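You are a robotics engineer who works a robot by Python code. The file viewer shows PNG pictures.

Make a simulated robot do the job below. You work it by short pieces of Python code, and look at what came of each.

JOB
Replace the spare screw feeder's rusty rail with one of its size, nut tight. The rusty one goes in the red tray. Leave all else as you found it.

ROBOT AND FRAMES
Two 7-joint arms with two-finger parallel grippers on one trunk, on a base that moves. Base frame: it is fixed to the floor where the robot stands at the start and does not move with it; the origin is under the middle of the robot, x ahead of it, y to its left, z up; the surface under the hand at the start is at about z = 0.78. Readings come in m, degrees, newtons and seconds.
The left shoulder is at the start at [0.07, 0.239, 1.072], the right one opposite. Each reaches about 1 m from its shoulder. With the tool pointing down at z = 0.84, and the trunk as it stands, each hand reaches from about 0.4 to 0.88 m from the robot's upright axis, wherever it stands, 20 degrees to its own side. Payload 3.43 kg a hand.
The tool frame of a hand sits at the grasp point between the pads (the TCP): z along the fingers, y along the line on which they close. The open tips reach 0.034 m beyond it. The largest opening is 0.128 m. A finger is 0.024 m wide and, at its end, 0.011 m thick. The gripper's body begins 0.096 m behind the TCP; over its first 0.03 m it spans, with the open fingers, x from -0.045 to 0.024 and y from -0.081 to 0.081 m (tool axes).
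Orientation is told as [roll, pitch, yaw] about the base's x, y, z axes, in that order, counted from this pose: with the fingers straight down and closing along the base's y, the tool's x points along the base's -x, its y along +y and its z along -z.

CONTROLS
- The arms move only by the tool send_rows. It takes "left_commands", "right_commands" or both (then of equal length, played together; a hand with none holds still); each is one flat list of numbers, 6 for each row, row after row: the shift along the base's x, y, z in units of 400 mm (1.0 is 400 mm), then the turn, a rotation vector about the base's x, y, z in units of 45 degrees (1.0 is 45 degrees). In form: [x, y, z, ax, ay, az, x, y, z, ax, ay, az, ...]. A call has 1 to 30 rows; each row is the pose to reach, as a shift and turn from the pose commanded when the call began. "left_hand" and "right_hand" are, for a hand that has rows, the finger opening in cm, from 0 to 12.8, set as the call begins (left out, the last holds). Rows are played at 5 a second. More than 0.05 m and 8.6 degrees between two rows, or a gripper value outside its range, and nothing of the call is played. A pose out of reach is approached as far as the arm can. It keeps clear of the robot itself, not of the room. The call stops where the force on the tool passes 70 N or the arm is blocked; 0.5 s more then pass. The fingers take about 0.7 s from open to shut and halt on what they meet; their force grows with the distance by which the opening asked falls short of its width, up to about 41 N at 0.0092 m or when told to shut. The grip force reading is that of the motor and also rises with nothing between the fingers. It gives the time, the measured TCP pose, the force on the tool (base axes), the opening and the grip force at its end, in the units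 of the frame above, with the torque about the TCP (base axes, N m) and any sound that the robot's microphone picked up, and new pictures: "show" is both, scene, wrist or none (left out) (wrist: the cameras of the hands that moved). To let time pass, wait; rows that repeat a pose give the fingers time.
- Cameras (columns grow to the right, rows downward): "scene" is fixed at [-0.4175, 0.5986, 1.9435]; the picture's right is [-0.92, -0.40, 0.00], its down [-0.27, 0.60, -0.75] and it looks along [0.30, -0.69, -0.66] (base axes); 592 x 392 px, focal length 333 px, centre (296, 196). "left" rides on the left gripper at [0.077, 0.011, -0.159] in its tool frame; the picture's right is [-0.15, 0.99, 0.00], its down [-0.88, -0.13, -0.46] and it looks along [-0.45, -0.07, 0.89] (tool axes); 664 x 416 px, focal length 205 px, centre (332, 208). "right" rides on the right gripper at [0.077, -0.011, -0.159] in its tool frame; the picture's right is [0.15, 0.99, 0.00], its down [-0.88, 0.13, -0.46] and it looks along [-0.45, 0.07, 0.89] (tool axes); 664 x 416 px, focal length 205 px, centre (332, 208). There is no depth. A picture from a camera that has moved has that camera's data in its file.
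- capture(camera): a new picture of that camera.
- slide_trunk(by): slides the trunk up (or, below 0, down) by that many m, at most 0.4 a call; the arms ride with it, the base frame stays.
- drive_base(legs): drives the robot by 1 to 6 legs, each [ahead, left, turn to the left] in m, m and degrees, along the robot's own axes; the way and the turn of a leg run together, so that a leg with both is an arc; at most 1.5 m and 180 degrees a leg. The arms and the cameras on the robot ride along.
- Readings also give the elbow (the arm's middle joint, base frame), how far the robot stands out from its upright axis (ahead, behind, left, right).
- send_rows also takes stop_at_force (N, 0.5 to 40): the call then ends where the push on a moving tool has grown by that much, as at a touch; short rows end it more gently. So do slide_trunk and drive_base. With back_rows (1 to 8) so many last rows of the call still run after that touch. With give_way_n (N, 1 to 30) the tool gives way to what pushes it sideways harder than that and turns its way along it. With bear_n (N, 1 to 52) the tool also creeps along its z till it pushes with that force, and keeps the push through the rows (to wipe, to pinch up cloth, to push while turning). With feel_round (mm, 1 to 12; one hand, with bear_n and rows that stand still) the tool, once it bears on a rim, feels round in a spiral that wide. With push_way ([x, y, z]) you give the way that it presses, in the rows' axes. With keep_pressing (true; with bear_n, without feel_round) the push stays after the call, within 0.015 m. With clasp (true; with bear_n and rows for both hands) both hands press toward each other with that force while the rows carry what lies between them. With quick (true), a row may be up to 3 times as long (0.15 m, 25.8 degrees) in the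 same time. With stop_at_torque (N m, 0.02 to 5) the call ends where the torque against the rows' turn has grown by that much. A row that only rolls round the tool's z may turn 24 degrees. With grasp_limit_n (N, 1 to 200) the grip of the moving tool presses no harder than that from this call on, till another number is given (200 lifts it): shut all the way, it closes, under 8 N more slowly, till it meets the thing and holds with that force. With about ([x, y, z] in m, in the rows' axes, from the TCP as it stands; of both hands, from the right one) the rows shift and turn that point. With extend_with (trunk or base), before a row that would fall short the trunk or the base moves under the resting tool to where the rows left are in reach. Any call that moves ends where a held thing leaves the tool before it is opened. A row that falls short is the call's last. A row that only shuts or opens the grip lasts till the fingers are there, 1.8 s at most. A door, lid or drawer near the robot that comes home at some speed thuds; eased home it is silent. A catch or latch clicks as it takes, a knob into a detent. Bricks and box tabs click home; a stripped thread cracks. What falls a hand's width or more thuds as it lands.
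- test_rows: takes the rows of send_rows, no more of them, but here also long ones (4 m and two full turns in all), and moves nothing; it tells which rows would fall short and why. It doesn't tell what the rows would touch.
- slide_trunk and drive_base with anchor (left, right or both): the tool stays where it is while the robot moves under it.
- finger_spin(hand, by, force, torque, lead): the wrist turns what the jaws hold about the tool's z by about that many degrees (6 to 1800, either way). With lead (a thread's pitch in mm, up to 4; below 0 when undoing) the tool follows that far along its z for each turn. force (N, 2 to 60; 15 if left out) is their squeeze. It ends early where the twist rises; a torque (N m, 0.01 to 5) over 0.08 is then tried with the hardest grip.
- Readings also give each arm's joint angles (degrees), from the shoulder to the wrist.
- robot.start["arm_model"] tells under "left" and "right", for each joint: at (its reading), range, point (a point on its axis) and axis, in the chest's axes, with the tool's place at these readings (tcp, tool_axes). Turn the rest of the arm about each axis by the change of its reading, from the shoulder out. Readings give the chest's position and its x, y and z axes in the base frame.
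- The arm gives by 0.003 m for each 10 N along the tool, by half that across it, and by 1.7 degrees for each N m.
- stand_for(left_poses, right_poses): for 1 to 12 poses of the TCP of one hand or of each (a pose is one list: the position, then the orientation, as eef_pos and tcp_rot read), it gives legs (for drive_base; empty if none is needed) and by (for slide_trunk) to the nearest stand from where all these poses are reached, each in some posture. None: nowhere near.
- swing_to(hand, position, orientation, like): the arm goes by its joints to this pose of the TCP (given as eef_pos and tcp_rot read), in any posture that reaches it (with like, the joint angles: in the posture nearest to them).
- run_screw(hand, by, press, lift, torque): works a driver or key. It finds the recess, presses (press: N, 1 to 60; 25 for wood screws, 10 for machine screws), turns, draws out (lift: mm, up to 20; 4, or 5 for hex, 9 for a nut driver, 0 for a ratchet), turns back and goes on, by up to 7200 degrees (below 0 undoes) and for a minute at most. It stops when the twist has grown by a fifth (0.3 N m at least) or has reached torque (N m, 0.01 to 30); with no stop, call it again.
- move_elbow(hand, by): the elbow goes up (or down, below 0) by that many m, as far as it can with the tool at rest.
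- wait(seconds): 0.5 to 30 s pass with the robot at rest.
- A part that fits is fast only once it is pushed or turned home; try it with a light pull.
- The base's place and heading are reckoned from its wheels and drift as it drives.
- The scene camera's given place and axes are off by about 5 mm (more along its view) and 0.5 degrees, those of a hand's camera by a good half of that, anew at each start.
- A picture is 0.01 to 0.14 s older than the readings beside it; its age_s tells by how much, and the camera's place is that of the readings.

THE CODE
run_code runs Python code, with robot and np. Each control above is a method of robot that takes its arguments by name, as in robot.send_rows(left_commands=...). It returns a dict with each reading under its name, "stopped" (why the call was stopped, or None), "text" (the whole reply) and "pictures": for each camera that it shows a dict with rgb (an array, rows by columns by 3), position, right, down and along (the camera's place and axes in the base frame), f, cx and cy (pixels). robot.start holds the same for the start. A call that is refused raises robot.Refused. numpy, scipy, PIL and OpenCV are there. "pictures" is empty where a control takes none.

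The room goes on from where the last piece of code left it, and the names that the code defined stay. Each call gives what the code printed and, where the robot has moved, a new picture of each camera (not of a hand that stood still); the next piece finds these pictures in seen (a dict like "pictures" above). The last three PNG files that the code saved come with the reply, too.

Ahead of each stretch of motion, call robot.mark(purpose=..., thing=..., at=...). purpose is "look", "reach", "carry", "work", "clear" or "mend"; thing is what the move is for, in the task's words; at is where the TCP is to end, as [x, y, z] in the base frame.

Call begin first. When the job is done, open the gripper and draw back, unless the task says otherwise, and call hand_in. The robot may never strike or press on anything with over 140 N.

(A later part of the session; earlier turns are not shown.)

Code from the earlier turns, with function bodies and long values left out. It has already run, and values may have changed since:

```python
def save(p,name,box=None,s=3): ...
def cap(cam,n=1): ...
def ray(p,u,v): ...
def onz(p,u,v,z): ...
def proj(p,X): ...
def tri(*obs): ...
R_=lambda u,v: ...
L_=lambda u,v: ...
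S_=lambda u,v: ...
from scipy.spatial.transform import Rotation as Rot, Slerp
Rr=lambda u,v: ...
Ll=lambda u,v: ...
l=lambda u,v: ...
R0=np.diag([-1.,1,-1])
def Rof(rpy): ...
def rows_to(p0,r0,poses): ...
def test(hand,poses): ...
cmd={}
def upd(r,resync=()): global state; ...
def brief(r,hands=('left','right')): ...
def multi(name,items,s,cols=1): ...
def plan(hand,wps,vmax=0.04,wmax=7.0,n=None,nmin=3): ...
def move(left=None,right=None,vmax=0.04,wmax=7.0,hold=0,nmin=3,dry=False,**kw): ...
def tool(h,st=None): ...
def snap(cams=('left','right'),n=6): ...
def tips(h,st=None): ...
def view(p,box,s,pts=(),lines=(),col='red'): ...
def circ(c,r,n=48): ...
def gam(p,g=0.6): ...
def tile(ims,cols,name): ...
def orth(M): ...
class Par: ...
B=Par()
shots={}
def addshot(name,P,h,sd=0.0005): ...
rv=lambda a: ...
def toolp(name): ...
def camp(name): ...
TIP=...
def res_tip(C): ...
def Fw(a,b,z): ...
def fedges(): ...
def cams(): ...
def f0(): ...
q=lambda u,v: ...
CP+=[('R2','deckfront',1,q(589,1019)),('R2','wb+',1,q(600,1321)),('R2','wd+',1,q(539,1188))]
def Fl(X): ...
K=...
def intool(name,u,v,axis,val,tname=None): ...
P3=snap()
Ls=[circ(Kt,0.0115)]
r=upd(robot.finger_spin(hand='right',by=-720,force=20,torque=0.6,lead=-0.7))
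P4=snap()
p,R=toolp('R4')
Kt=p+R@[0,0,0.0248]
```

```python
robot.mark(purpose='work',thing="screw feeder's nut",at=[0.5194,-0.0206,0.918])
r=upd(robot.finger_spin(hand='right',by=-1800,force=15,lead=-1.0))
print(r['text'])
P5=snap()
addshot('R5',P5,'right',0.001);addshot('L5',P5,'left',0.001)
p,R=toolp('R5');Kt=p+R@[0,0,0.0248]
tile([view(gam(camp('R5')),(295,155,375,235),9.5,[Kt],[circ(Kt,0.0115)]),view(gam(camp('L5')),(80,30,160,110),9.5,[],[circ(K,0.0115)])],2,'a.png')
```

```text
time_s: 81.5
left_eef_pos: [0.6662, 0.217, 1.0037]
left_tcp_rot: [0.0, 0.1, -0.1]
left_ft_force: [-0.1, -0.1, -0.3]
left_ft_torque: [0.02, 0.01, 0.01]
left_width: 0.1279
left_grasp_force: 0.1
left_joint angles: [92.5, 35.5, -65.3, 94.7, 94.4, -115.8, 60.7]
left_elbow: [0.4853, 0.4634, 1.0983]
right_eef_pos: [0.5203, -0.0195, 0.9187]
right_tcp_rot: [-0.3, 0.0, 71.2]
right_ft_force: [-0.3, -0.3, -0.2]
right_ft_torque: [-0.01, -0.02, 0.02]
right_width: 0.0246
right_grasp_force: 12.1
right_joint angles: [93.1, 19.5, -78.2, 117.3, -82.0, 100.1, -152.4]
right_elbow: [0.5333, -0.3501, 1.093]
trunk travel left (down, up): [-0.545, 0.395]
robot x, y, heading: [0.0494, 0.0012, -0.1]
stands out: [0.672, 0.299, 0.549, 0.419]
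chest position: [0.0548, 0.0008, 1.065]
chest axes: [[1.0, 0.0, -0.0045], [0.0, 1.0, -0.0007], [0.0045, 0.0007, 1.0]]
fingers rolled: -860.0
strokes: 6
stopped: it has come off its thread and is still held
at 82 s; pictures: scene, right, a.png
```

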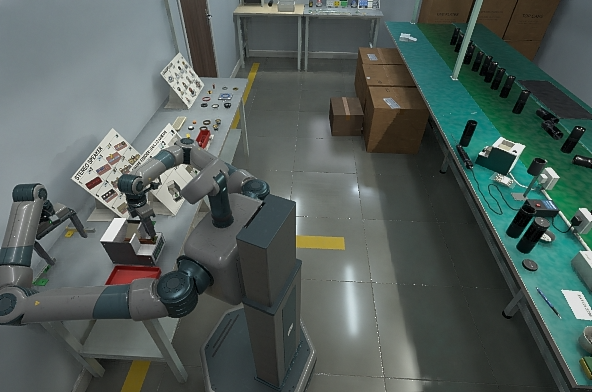

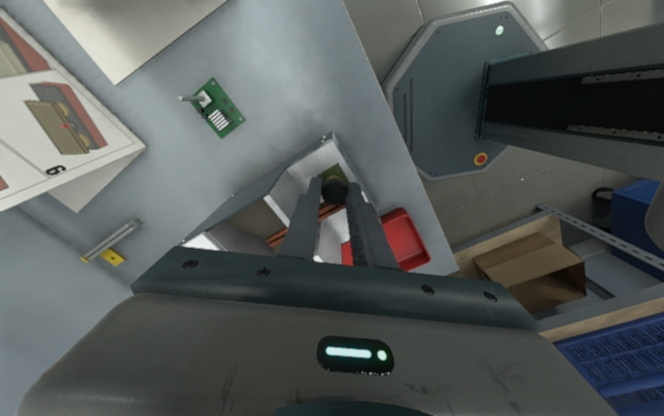

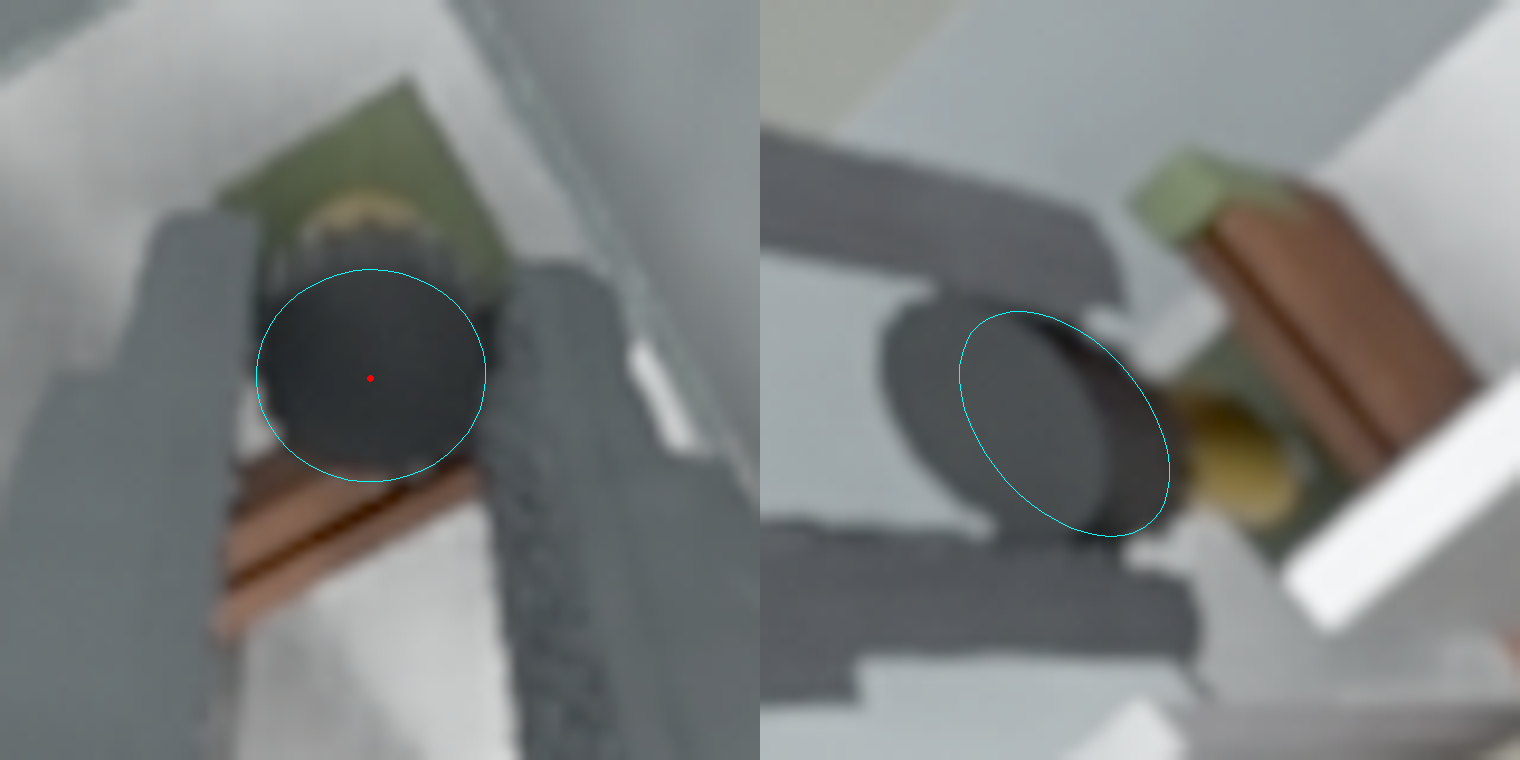

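```python
cmd['right']=(np.array([0.5203,-0.0195,0.9187]),Rof([0,0,71]))
cmd['left']=(np.array([0.6662,0.217,1.0040]),Rof([0,0.1,-0.05]))
NUT1=cmd['right'][0].copy()
WAIT=Fw(0.0,-0.24,0.945)
robot.mark(purpose='carry',thing="screw feeder's nut",at=[float(x) for x in WAIT])
r=move(right=[(NUT1+[0,0,0.022],[0,0,71])],stop_at_force=5,nmin=4)
if not r['stopped']:
    G=Fw(0.042,0,0.965)-B.v['offL']
    robot.mark(purpose='reach',thing='rusty rail',at=[float(x) for x in G])
    r=move(right=[(Fw(0.008,-0.07,0.955),[0,0,62]),(WAIT,[0,0,21])],
           left=[(Fw(0.07,0.09,1.0),[0,0,14]),(G,[0,0,20.8])],left_hand=2.8,vmax=0.035)
    print(r['text'])
```

```text
t 83.0 stopped: None
  right [0.521, -0.0202, 0.941] [-0.3, 0.0, 71.2] F [-0.9, -0.6, -0.2] T [-0.02, -0.03, 0.01] w 0.0244 g 39.6 q [94.9, 19.2, -76.7, 116.2, -79.6, 101.4, -152.6]
t 86.9 stopped: None
  left [0.531, 0.0099, 0.9661] [0.0, -0.2, 20.6] F [0.4, 0.3, 0.6] T [-0.01, -0.02, 0.03] w 0.0277 g 0.0 q [107.1, 19.0, -87.7, 112.3, 107.5, -91.1, 114.3]
  right [0.5776, -0.2329, 0.9471] [-0.6, -0.4, 21.4] F [-0.4, 1.1, 0.4] T [-0.03, 0.02, 0.0] w 0.0244 g 39.8 q [99.2, 46.9, -82.3, 116.1, -78.8, 100.2, -130.9]
time_s: 86.9
left_eef_pos: [0.531, 0.0099, 0.9661]
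left_tcp_rot: [0.0, -0.2, 20.6]
left_ft_force: [0.4, 0.3, 0.6]
left_ft_torque: [-0.01, -0.02, 0.03]
left_width: 0.0277
left_grasp_force: 0.0
left_joint angles: [107.1, 19.0, -87.7, 112.3, 107.5, -91.1, 114.3]
left_elbow: [0.5151, 0.3484, 1.186]
right_eef_pos: [0.5776, -0.2329, 0.9471]
right_tcp_rot: [-0.6, -0.4, 21.4]
right_ft_force: [-0.4, 1.1, 0.4]
right_ft_torque: [-0.03, 0.02, 0.0]
right_width: 0.0244
right_grasp_force: 39.8
right_joint angles: [99.2, 46.9, -82.3, 116.1, -78.8, 100.2, -130.9]
right_elbow: [0.4307, -0.5287, 1.118]
left joints allow a turn about the tool's z of: [290.0, -60.0]
right joints allow a turn about the tool's z of: [310.0, -40.0]
trunk travel left (down, up): [-0.545, 0.395]
robot x, y, heading: [0.0494, 0.0012, -0.1]
stands out: [0.576, 0.299, 0.407, 0.605]
chest position: [0.0549, -0.0007, 1.0648]
chest axes: [[1.0, 0.0, -0.0041], [0.0, 1.0, 0.0009], [0.0041, -0.0009, 1.0]]
at 87 s; pictures: scene, right, left
```

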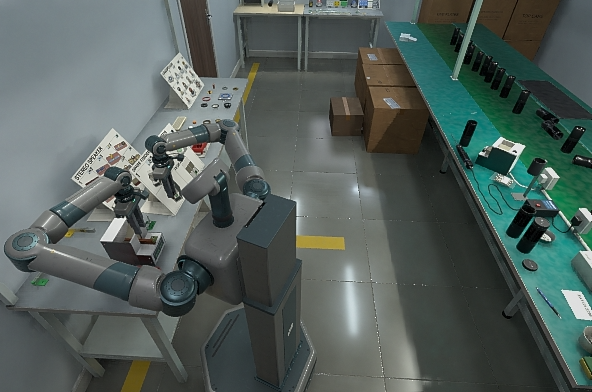

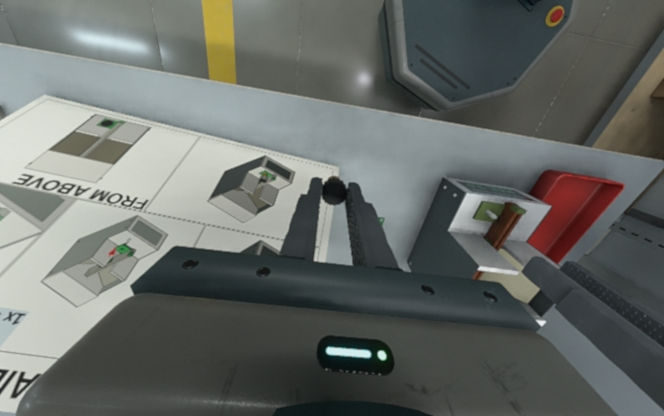

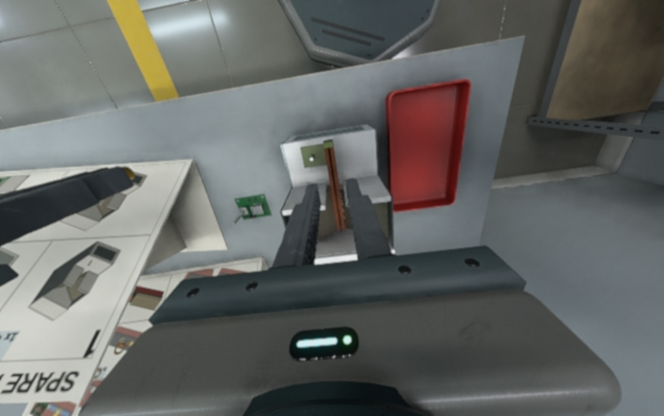

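```python
P6=snap(('left','right','scene'))
addshot('R6',P6,'right',0.0015);addshot('L6',P6,'left',0.0015)
view(gam(camp('L6'),0.8),(270,110,410,270),9,tips('left'),[]).save('a.png')
view(gam(camp('R6'),0.8),(420,165,570,295),10,[],[]).save('b.png')
view(gam(camp('R3'),0.8),(300,75,620,295),5,[],[]).save('c.png')
```

```text
at 87 s; pictures: a.png, b.png, c.png
```

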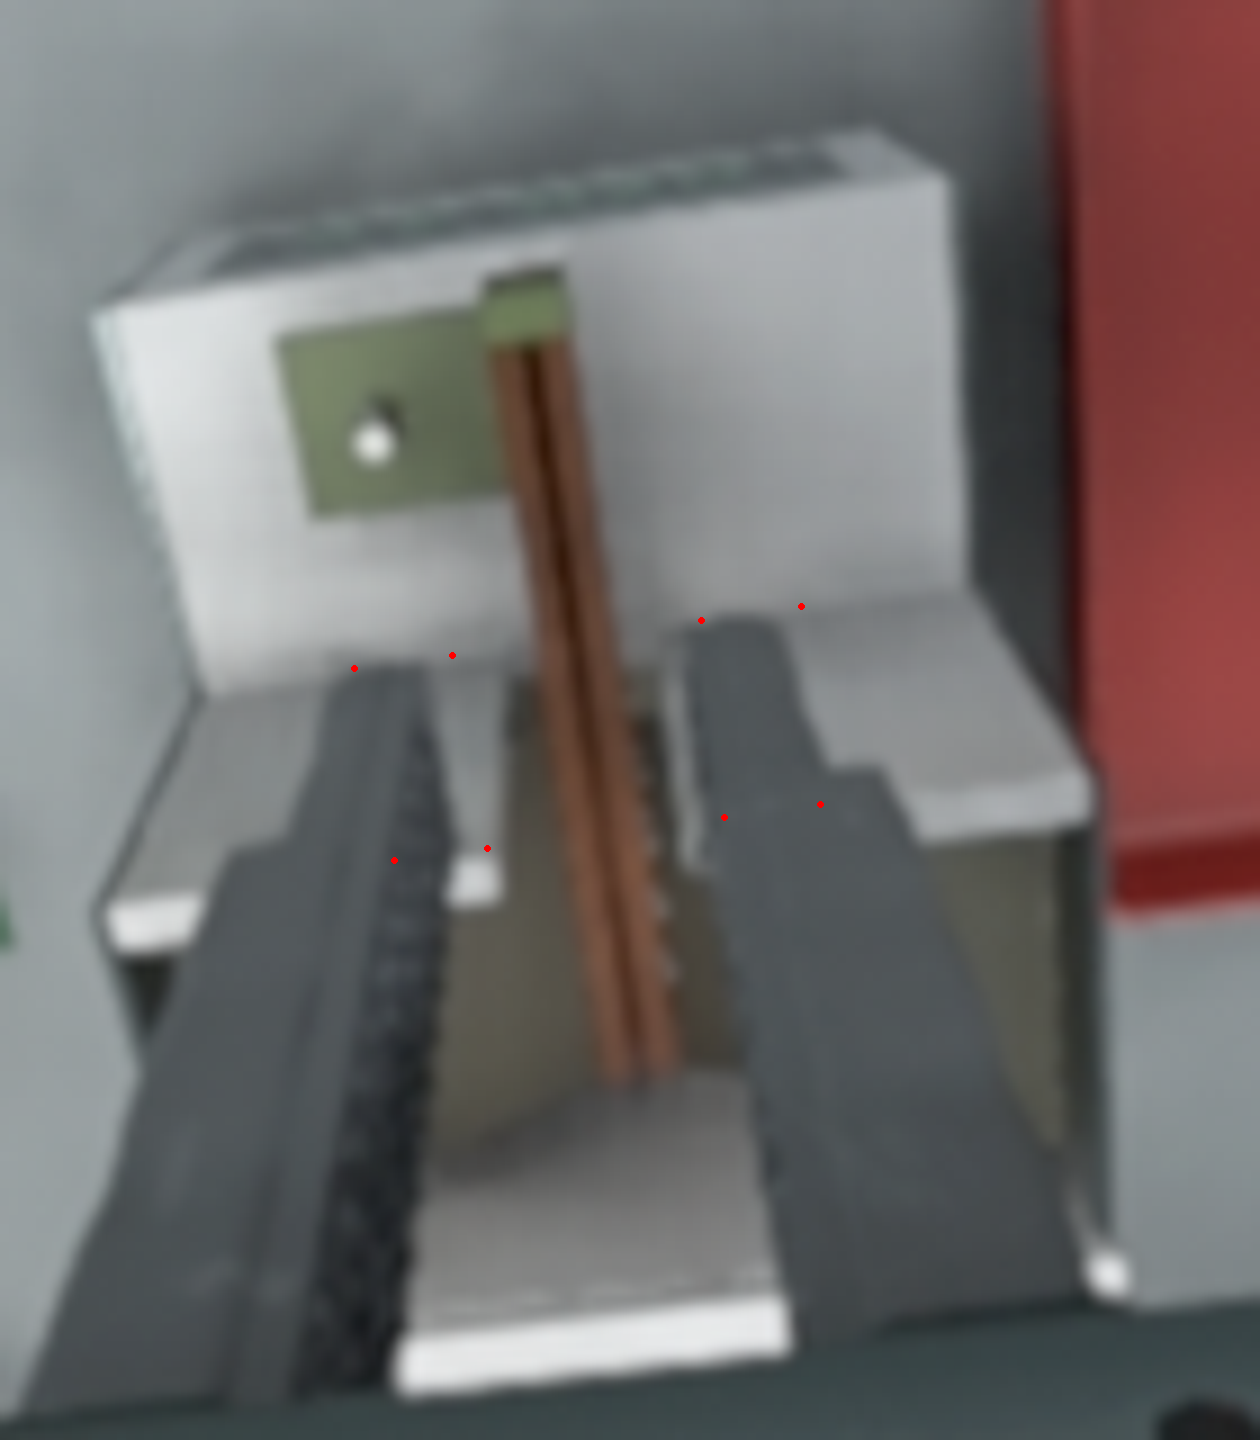

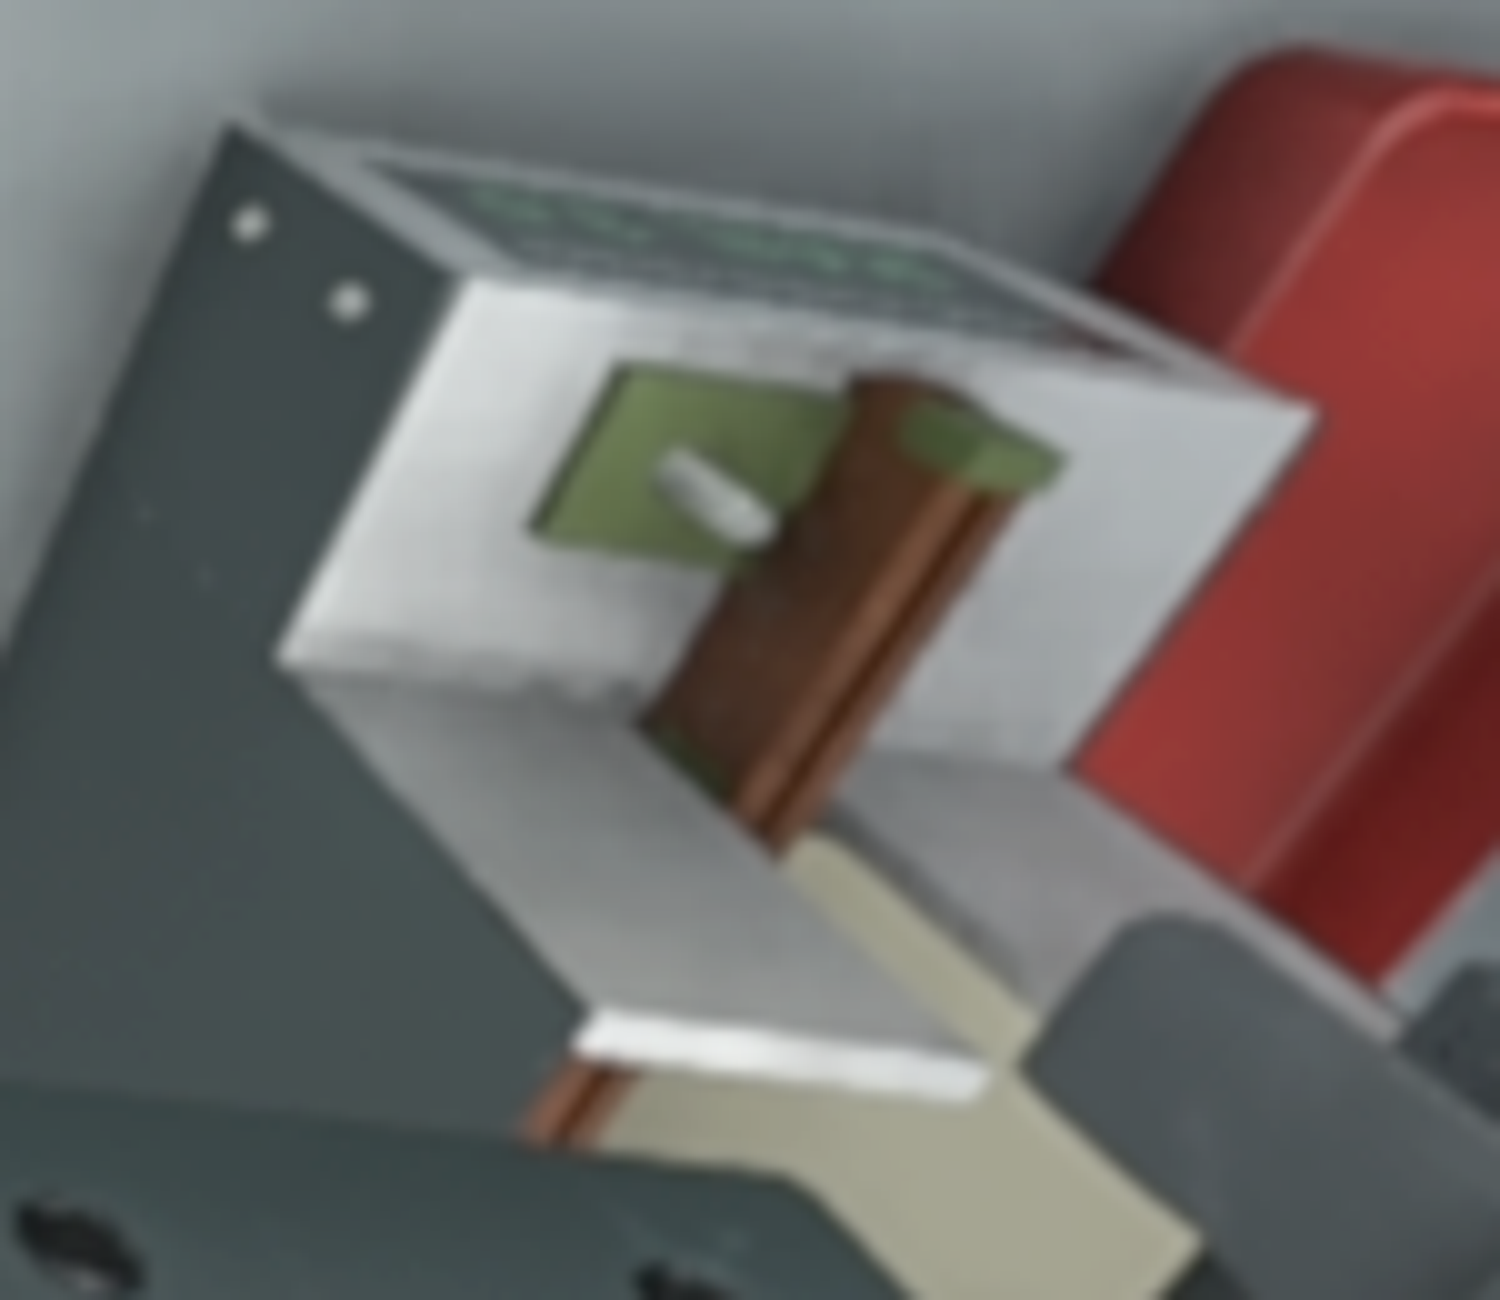

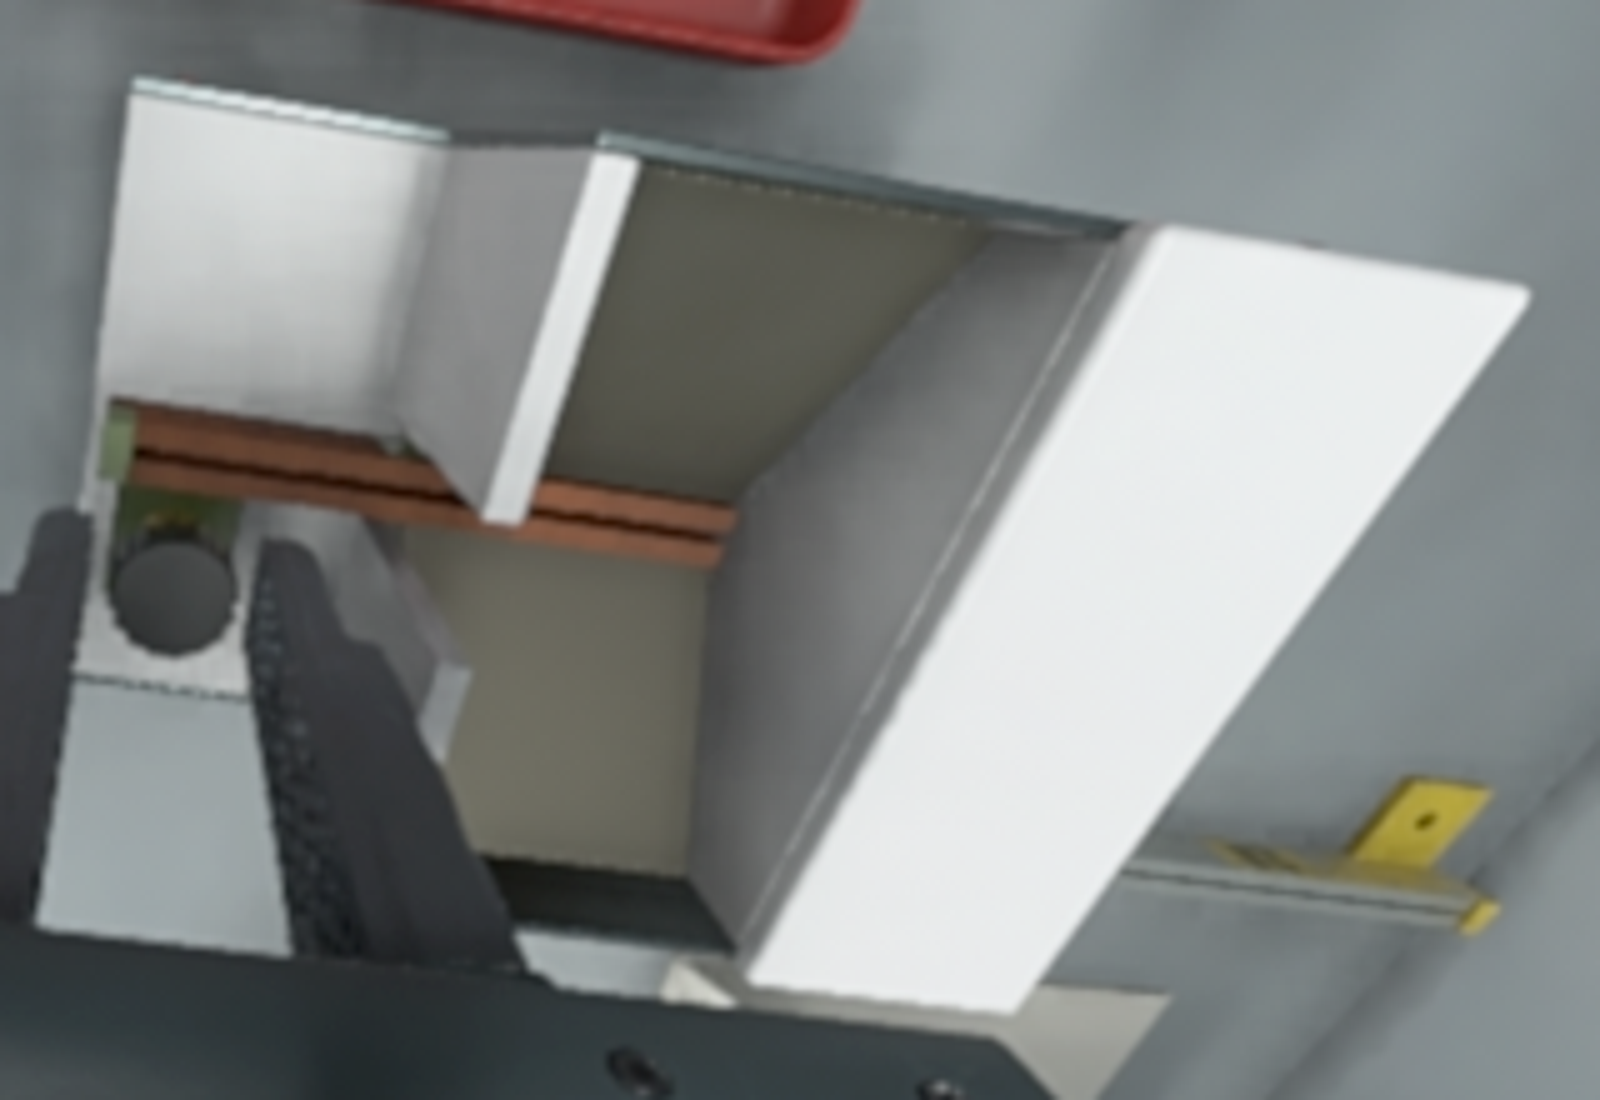

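```python
for h in('left','right'): B.sd['G'+h][:]=0.003
for k in shots: B.sd['N'+k][:3]=0.0012
l6=lambda u,v:(0,270+u/9,110+v/9); r6=lambda u,v:(0,420+u/10,165+v/10); r3=lambda u,v:(0,300+u/5,75+v/5)
CP+=[('L6','deckfront',1,l6(946,176)),('L6','deckfront',0,l6(112,312)),('L6','wd+',1,l6(970,590)),('L6','wd-',1,l6(208,697)),('L6','wf-',1,l6(106,906)),('L6','wb-',1,l6(120,954)),('L6','wb-',0,l6(502,902)),('L6','wf-',0,l6(496,855)),('L6','wb+',1,l6(1090,820)),('L6','wf+',1,l6(1090,770)),
('R6','deckfront',0,r6(468,279)),('R6','deckfront',1,r6(1322,408)),('R6','wd-',1,r6(272,664)),('R6','wd+',1,r6(1060,770)),('R6','wf-',1,r6(598,1009)),('R6','wb-',1,r6(570,1052)),('R6','wf-',0,r6(997,1064)),('R6','wb-',0,r6(968,1106)),
('R3','deckfront',1,r3(133,94)),('R3','wf+',1,r3(596,151)),('R3','wb+',1,r3(640,158)),('R3','wf+',0,r3(483,520)),('R3','wb+',0,r3(522,525)),('R3','bf',1,r3(1163,226)),('R3','bb',1,r3(1533,289)),('R3','bf',0,r3(745,982)),('R3','bb',0,r3(1016,1014))]
TIP+=[('L6','L6',1,-1)+l6(428,660)[1:],('L6','L6',1,1)+l6(681,622)[1:],('R3','R3',1,-1,295+226/9.5,155+216/9.5),('R3','R3',1,1,295+541/9.5,155+263/9.5),('L3','R3',1,-1,90+(968-760)/9.5,30+232/9.5)]
CP+=[('L3',)+c[1:] for c in CP if c[0]=='L2']
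def active(): return sorted({c[0] for c in CP}|{t[0] for t in TIP}|{t[1] for t in TIP})
def cams(): return {k:camp(k) for k in active()}
keys=[k for k in B.v if k[0]!='N' or k[1:] in active()]
o=B.solve(f0,keys);print(f0().round(1))
for k in keys: print(k,B.v[k],B.e[k])
C=cams()
L6=lambda u,v:(C['L6'],)+l6(u,v)[1:];R6=lambda u,v:(C['R6'],)+r6(u,v)[1:];R3=lambda u,v:(C['R3'],)+r3(u,v)[1:]
for n,o in {'studtop':[L6(373,443),R6(756,527)],'studbase':[L6(380,412),R6(672,468)],'tab1':[L6(275,340),R6(628,366)],'tab2':[L6(312,521),R6(540,543)],'endtop':[L6(526,322),R6(1010,468),R3(118,447)],'railend':[L6(643,1082),R3(728,538)]}.items():
    X,e=tri(*o);print(n,Fl(X),e)
for uv in [(531,360),(565,540),(603,800),(638,1050)]: print('slot',Fl(onz(*L6(*uv),0.868)))
print('tool L6',toolp('L6')[0],Fl(toolp('L6')[0]),Rot.from_matrix(toolp('L6')[1]@R0).as_euler('xyz',degrees=True),'cmd',cmd['left'][0])
for k in active(): print(k,toolp(k)[0]-shots[k]['read'])
r1=lambda u,v:(C['R1'],470+u/14,225+v/14);l1=lambda u,v:(C['L1'],320+u/14,205+(v-700)/14)
for n,o in {'hole':[r1(975,283),l1(875,906)],'endtop':[r1(1130,447),l1(1050,1053)],'railend':[r1(330,548),l1(298,1335)]}.items():
    X,e=tri(*o);print(n,X,e)
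```

```text
[ 0.3  0.4  0.3 -0.9 -0.3  0.3 -0.3  0.8  0.3 -0.2 -0.1  0.3  0.4 -0.6  0.2  0.1  1.8  0.1 -1.9 -1.1  0.3 -0.4 -0.6 -0.   0.1 -0.4 -1.3  0.8  2.2  1.1 -0.9
 -0.2 -0.  -0.8 -1.4 -0.2  0.3 -0.7  0.3 -1.  -0.3  0.2  0.4  0.5  0.  -0.  -0.2  0.6  1.1  0.2 -0.5 -0.   0.4  0.2 -0.7  0.7  0.2  0.3 -0.2  0.3  0.4 -0.1
  0.4  0.1 -0.5 -0.5 -0.4  0.3  0.4 -0.8 -0.   0.6 -0.3  0.3 -0.2 -0.7  0.2  0.2  0.2 -0.4  0.1  0.2  0.2  0.1 -1.  -0.3  1.   0.   0.7  0.6  1.2 -0.6 -0.8
  0.7  1.2  0.2  0.3  0.7  0.3 -0.  -0.5  0.5 -0.5  0.1 -0.1 -0.7 -0.1 -1.1 -0.8 -0.3 -0.1  0.2  0.  -0.3  0.3  0.6  0.  -0.4 -0.3  0.3 -0.2  0.4 -0.2 -0.8
  0.2  0.1  0.1 -0.4 -0.   0.1 -0.1 -0.   0.1  0.4 -0.1 -0.4  0.3  0.5  0.2 -0.3  0.4 -0.4 -1.1 -0.3 -0.2 -0.5  0.7  0.2 -1.  -0.2  0.  -0.9 -0.4 -0.2  0.4
  0.9  0.  -0.7  0.1 -0.6 -0.3  0.4  0.3 -0.1  0.   1.2 -0.1  0.  -0.4  0.7  1.7 -1.   0.3  0.1 -0.6  0.7  0.1 -0.1  0.1  0.4  0.1 -0.4 -0.7 -0.6  0.3 -0.7
  1.  -0.4 -0.   0.3  0.1  0.6 -0.7 -0.5 -0.5  0.1  0.8  0.7 -1.4  0.4  0.   0.7 -0.4  0.4 -0.2 -0.7  0.2  0.2  0.2 -0.3  0.1  0.2  0.2  0.2 -0.2  0.3 -0.
 -0.3  0.2  0.6 -0.  -0.4]
Hleft [ 0.0026 -0.0009 -0.0016 -0.0053 -0.0021 -0.0791] [0.0005 0.0005 0.0008 0.1207 0.1396 0.1115]
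Gleft [-0.0006 -0.0007 -0.0004] [0.002  0.002  0.0024]
Hright [ 0.0018 -0.0029  0.0036  0.0842  0.3686  0.0215] [0.0005 0.0005 0.0008 0.1194 0.1197 0.1098]
Gright [-0.0024  0.0003  0.0003] [0.001  0.001  0.0023]
offL [ 0.0003 -0.001   0.0004] [0.002  0.002  0.0024]
tip [0.0114 0.0339] [0.0001 0.0007]
NL0 [ 0.0005 -0.0009  0.0004 -0.0181 -0.0008  0.0135] [0.0006 0.0007 0.0008 0.0766 0.076  0.0724]
NR0 [-0.0003  0.0011  0.0006 -0.006  -0.0048  0.006 ] [0.0007 0.0008 0.0008 0.0744 0.0749 0.0708]
NL1 [ 0.0001  0.0001 -0.0001 -0.0043  0.0007  0.0025] [0.0006 0.0007 0.0008 0.0757 0.0742 0.0699]
NR1 [-0.0015 -0.001   0.0006  0.0219  0.0199  0.047 ] [0.0007 0.0008 0.0008 0.074  0.0739 0.0701]
NL2 [-0.0002  0.0002 -0.0006  0.0102 -0.0135 -0.0059] [0.0006 0.0007 0.0008 0.0756 0.0742 0.069 ]
NR2 [ 0.0012 -0.0007 -0.0014 -0.0178  0.0123  0.0199] [0.0008 0.0009 0.0007 0.0784 0.0782 0.0763]
F [ 0.4947 -0.0063 20.8943] [0.0011 0.001  0.1134]
Fd [0.0615 0.8471 0.061  0.0671 0.9205 0.012  0.1309 0.1821 0.9265 0.0635] [0.0002 0.0024 0.0003 0.0003 0.0024 0.0001 0.0005 0.0006 0.0024 0.0002]
NR3 [ 0.0002 -0.0005 -0.0009 -0.0102  0.0104 -0.0113] [0.0011 0.0011 0.0007 0.0489 0.0486 0.0472]
NL3 [-0.0002  0.0003 -0.0006  0.0053 -0.002  -0.0032] [0.0006 0.0007 0.0007 0.0488 0.0484 0.047 ]
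NR6 [ 0.0004  0.0012  0.001   0.0111  0.0024 -0.0069] [0.0007 0.0009 0.0008 0.0489 0.0492 0.0488]
NL6 [-0.0002  0.0001  0.0009 -0.0022  0.0055 -0.0026] [0.0008 0.0009 0.0008 0.0494 0.0496 0.0489]
studtop [ 0.0206 -0.0242  0.8671] [array([0. , 0.2]), array([ 0.1, -0.2])]
studbase [ 0.0202 -0.0245  0.851 ] [array([0. , 0.4]), array([ 0.2, -0.4])]
tab1 [ 0.0072 -0.0375  0.8507] [array([0. , 0.1]), array([ 0. , -0.1])]
tab2 [ 0.0341 -0.0376  0.8521] [array([0. , 0.1]), array([ 0.1, -0.1])]
endtop [0.0066 0.0005 0.8694] [array([ 0.5, -0.2]), array([-0. , -0.1]), array([0.2, 0.7])]
railend [ 0.1336 -0.0005  0.8643] [array([-0. , -0.2]), array([0.3, 0.1])]
slot [ 0.0121 -0.0003  0.868 ]
slot [0.0379 0.0005 0.868 ]
slot [0.0794 0.0002 0.868 ]
slot [ 0.1252 -0.0004  0.868 ]
tool L6 [0.5331 0.0084 0.967 ] [0.041 0.    0.967] [ 0.0017 -0.1916 20.5392] cmd [0.5327 0.0102 0.9647]
L0 [ 0.0008 -0.0016 -0.0015]
L1 [ 0.0015 -0.0007 -0.0002]
L2 [ 0.0017 -0.0014  0.0009]
L3 [ 0.0017 -0.0012  0.0009]
L6 [ 0.0021 -0.0015  0.0009]
R0 [0.0024 0.0012 0.0006]
R1 [ 0.002  -0.      0.0007]
R2 [ 0.0034 -0.0006 -0.0014]
R3 [0.0028 0.001  0.0002]
R6 [ 0.0018  0.0016 -0.0002]
hole [0.8258 0.3027 0.7801] [array([0. , 0.2]), array([-0. , -0.2])]
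endtop [0.8435 0.3244 0.7982] [array([0. , 0.5]), array([-0.1, -0.5])]
railend [0.883  0.205  0.7968] [array([-0., -0.]), array([0., 0.])]
at 87 s; pictures: none, as the robot has not moved
```

```python
th=np.radians(B.v['F'][2]);A=np.array([np.cos(th),np.sin(th),0]);Bv=np.array([-np.sin(th),np.cos(th),0]);Z=np.array([0,0,1.])
GR=cmd['left'][0]+0.001*A; GR[2]=0.8866
RR=[0,0.15,21.05]
robot.mark(purpose='reach',thing='rusty rail',at=[float(x) for x in GR])
r=move(left=[(GR,RR)],stop_at_force=8,vmax=0.02)
P7=snap();addshot('R7',P7,'right',0.0012);addshot('L7',P7,'left',0.0012)
p,R=toolp('L7')
view(gam(camp('L7'),0.8),(280,130,380,250),10,[],[[p+R@[x,0,0.0215] for x in(0.04,-0.09)]]).save('a.png')
view(gam(camp('R7'),0.8),(450,180,560,270),12,[],[]).save('b.png')
```

```text
t 90.6 stopped: None
  left [0.5333, 0.0094, 0.8886] [0.1, -0.2, 21.2] F [-0.3, 0.0, -0.3] T [0.01, -0.04, -0.01] w 0.0277 g 0.1 q [101.1, 19.1, -92.9, 115.2, 99.4, -86.3, 116.7]
at 91 s; pictures: scene, left, a.png, b.png
```

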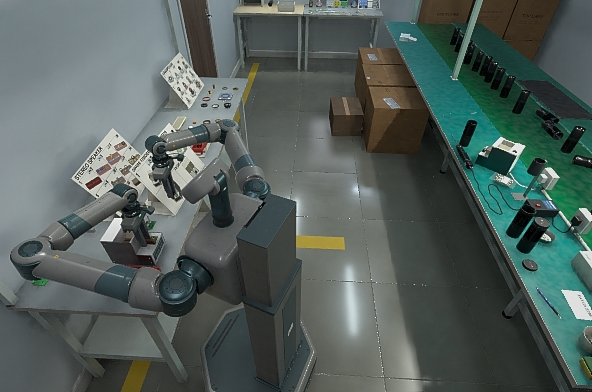

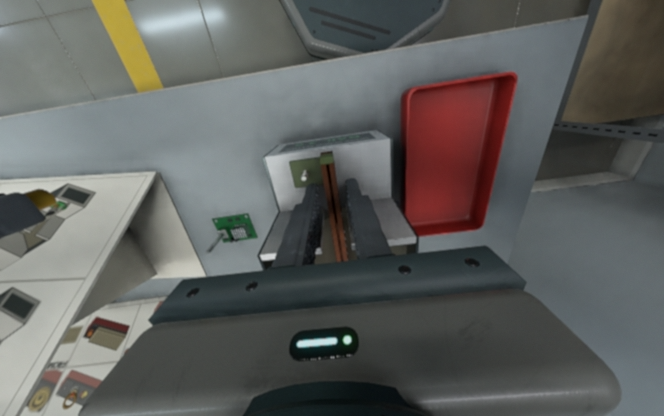

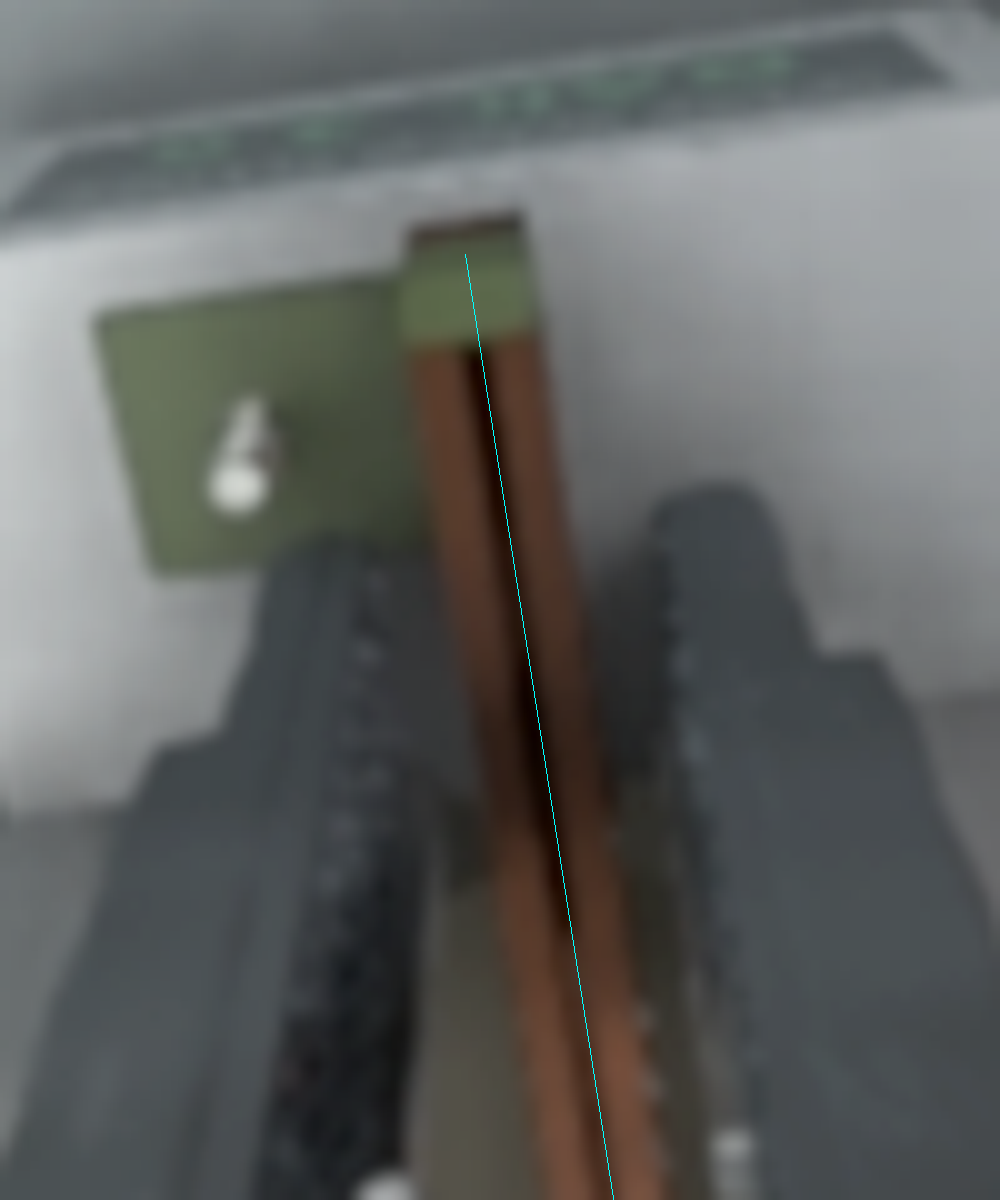

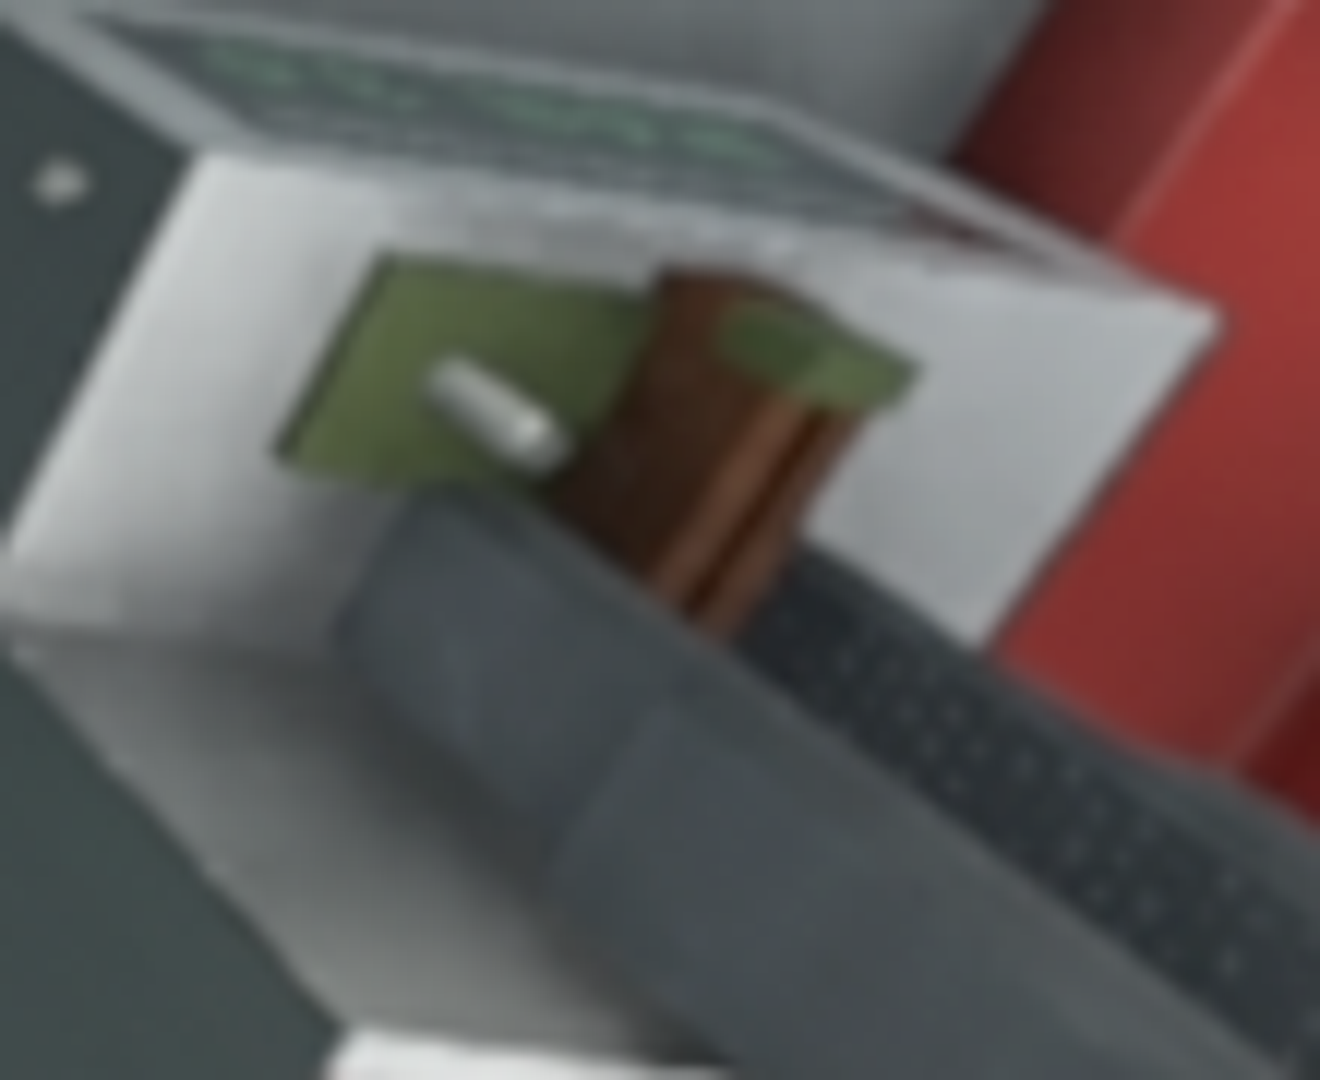

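```python
r=upd(robot.send_rows(left_commands=[0]*6,left_hand=0)); brief(r,('left',))
P8=snap();addshot('R8',P8,'right',0.0012);addshot('L8',P8,'left',0.0012)
p,R=toolp('L8')
view(gam(camp('L8'),0.8),(280,130,380,250),10,[],[[p+R@[x,0,0.0215] for x in(0.04,-0.09)]]).save('a.png')
view(gam(camp('R8'),0.8),(450,180,560,270),12,[],[]).save('b.png')
c=camp('L7');c6=camp('L6')
for n,(a,b) in {'near-':((403,88),(388,91)),'near+':((519,70),(472,79)),'far+':((485,231),(456,206)),'far-':((409,238),(393,212))}.items():
    print(n,Fl(onz(c,*a,0.805)),Fl(onz(c6,*b,0.805)))
```

```text
t 91.3 stopped: None
  left [0.533, 0.0089, 0.8883] [0.2, -0.1, 21.2] F [-0.4, 0.4, 1.2] T [-0.12, 0.01, 0.02] w 0.0117 g 40.9 q [101.0, 19.0, -92.9, 115.1, 99.5, -86.4, 116.6]
   left_mean force [-0.09, -0.46, 0.45]
   right_mean force [0.06, -0.13, -0.56]
near- [-0.0394  0.0851  0.805 ] [-0.0412  0.0887  0.805 ]
near+ [-0.0386  0.1992  0.805 ] [-0.0384  0.1997  0.805 ]
far+ [0.1554 0.2033 0.805 ] [0.1533 0.2019 0.805 ]
far- [0.152  0.0965 0.805 ] [0.1487 0.0925 0.805 ]
at 91 s; pictures: scene, left, a.png, b.png
```

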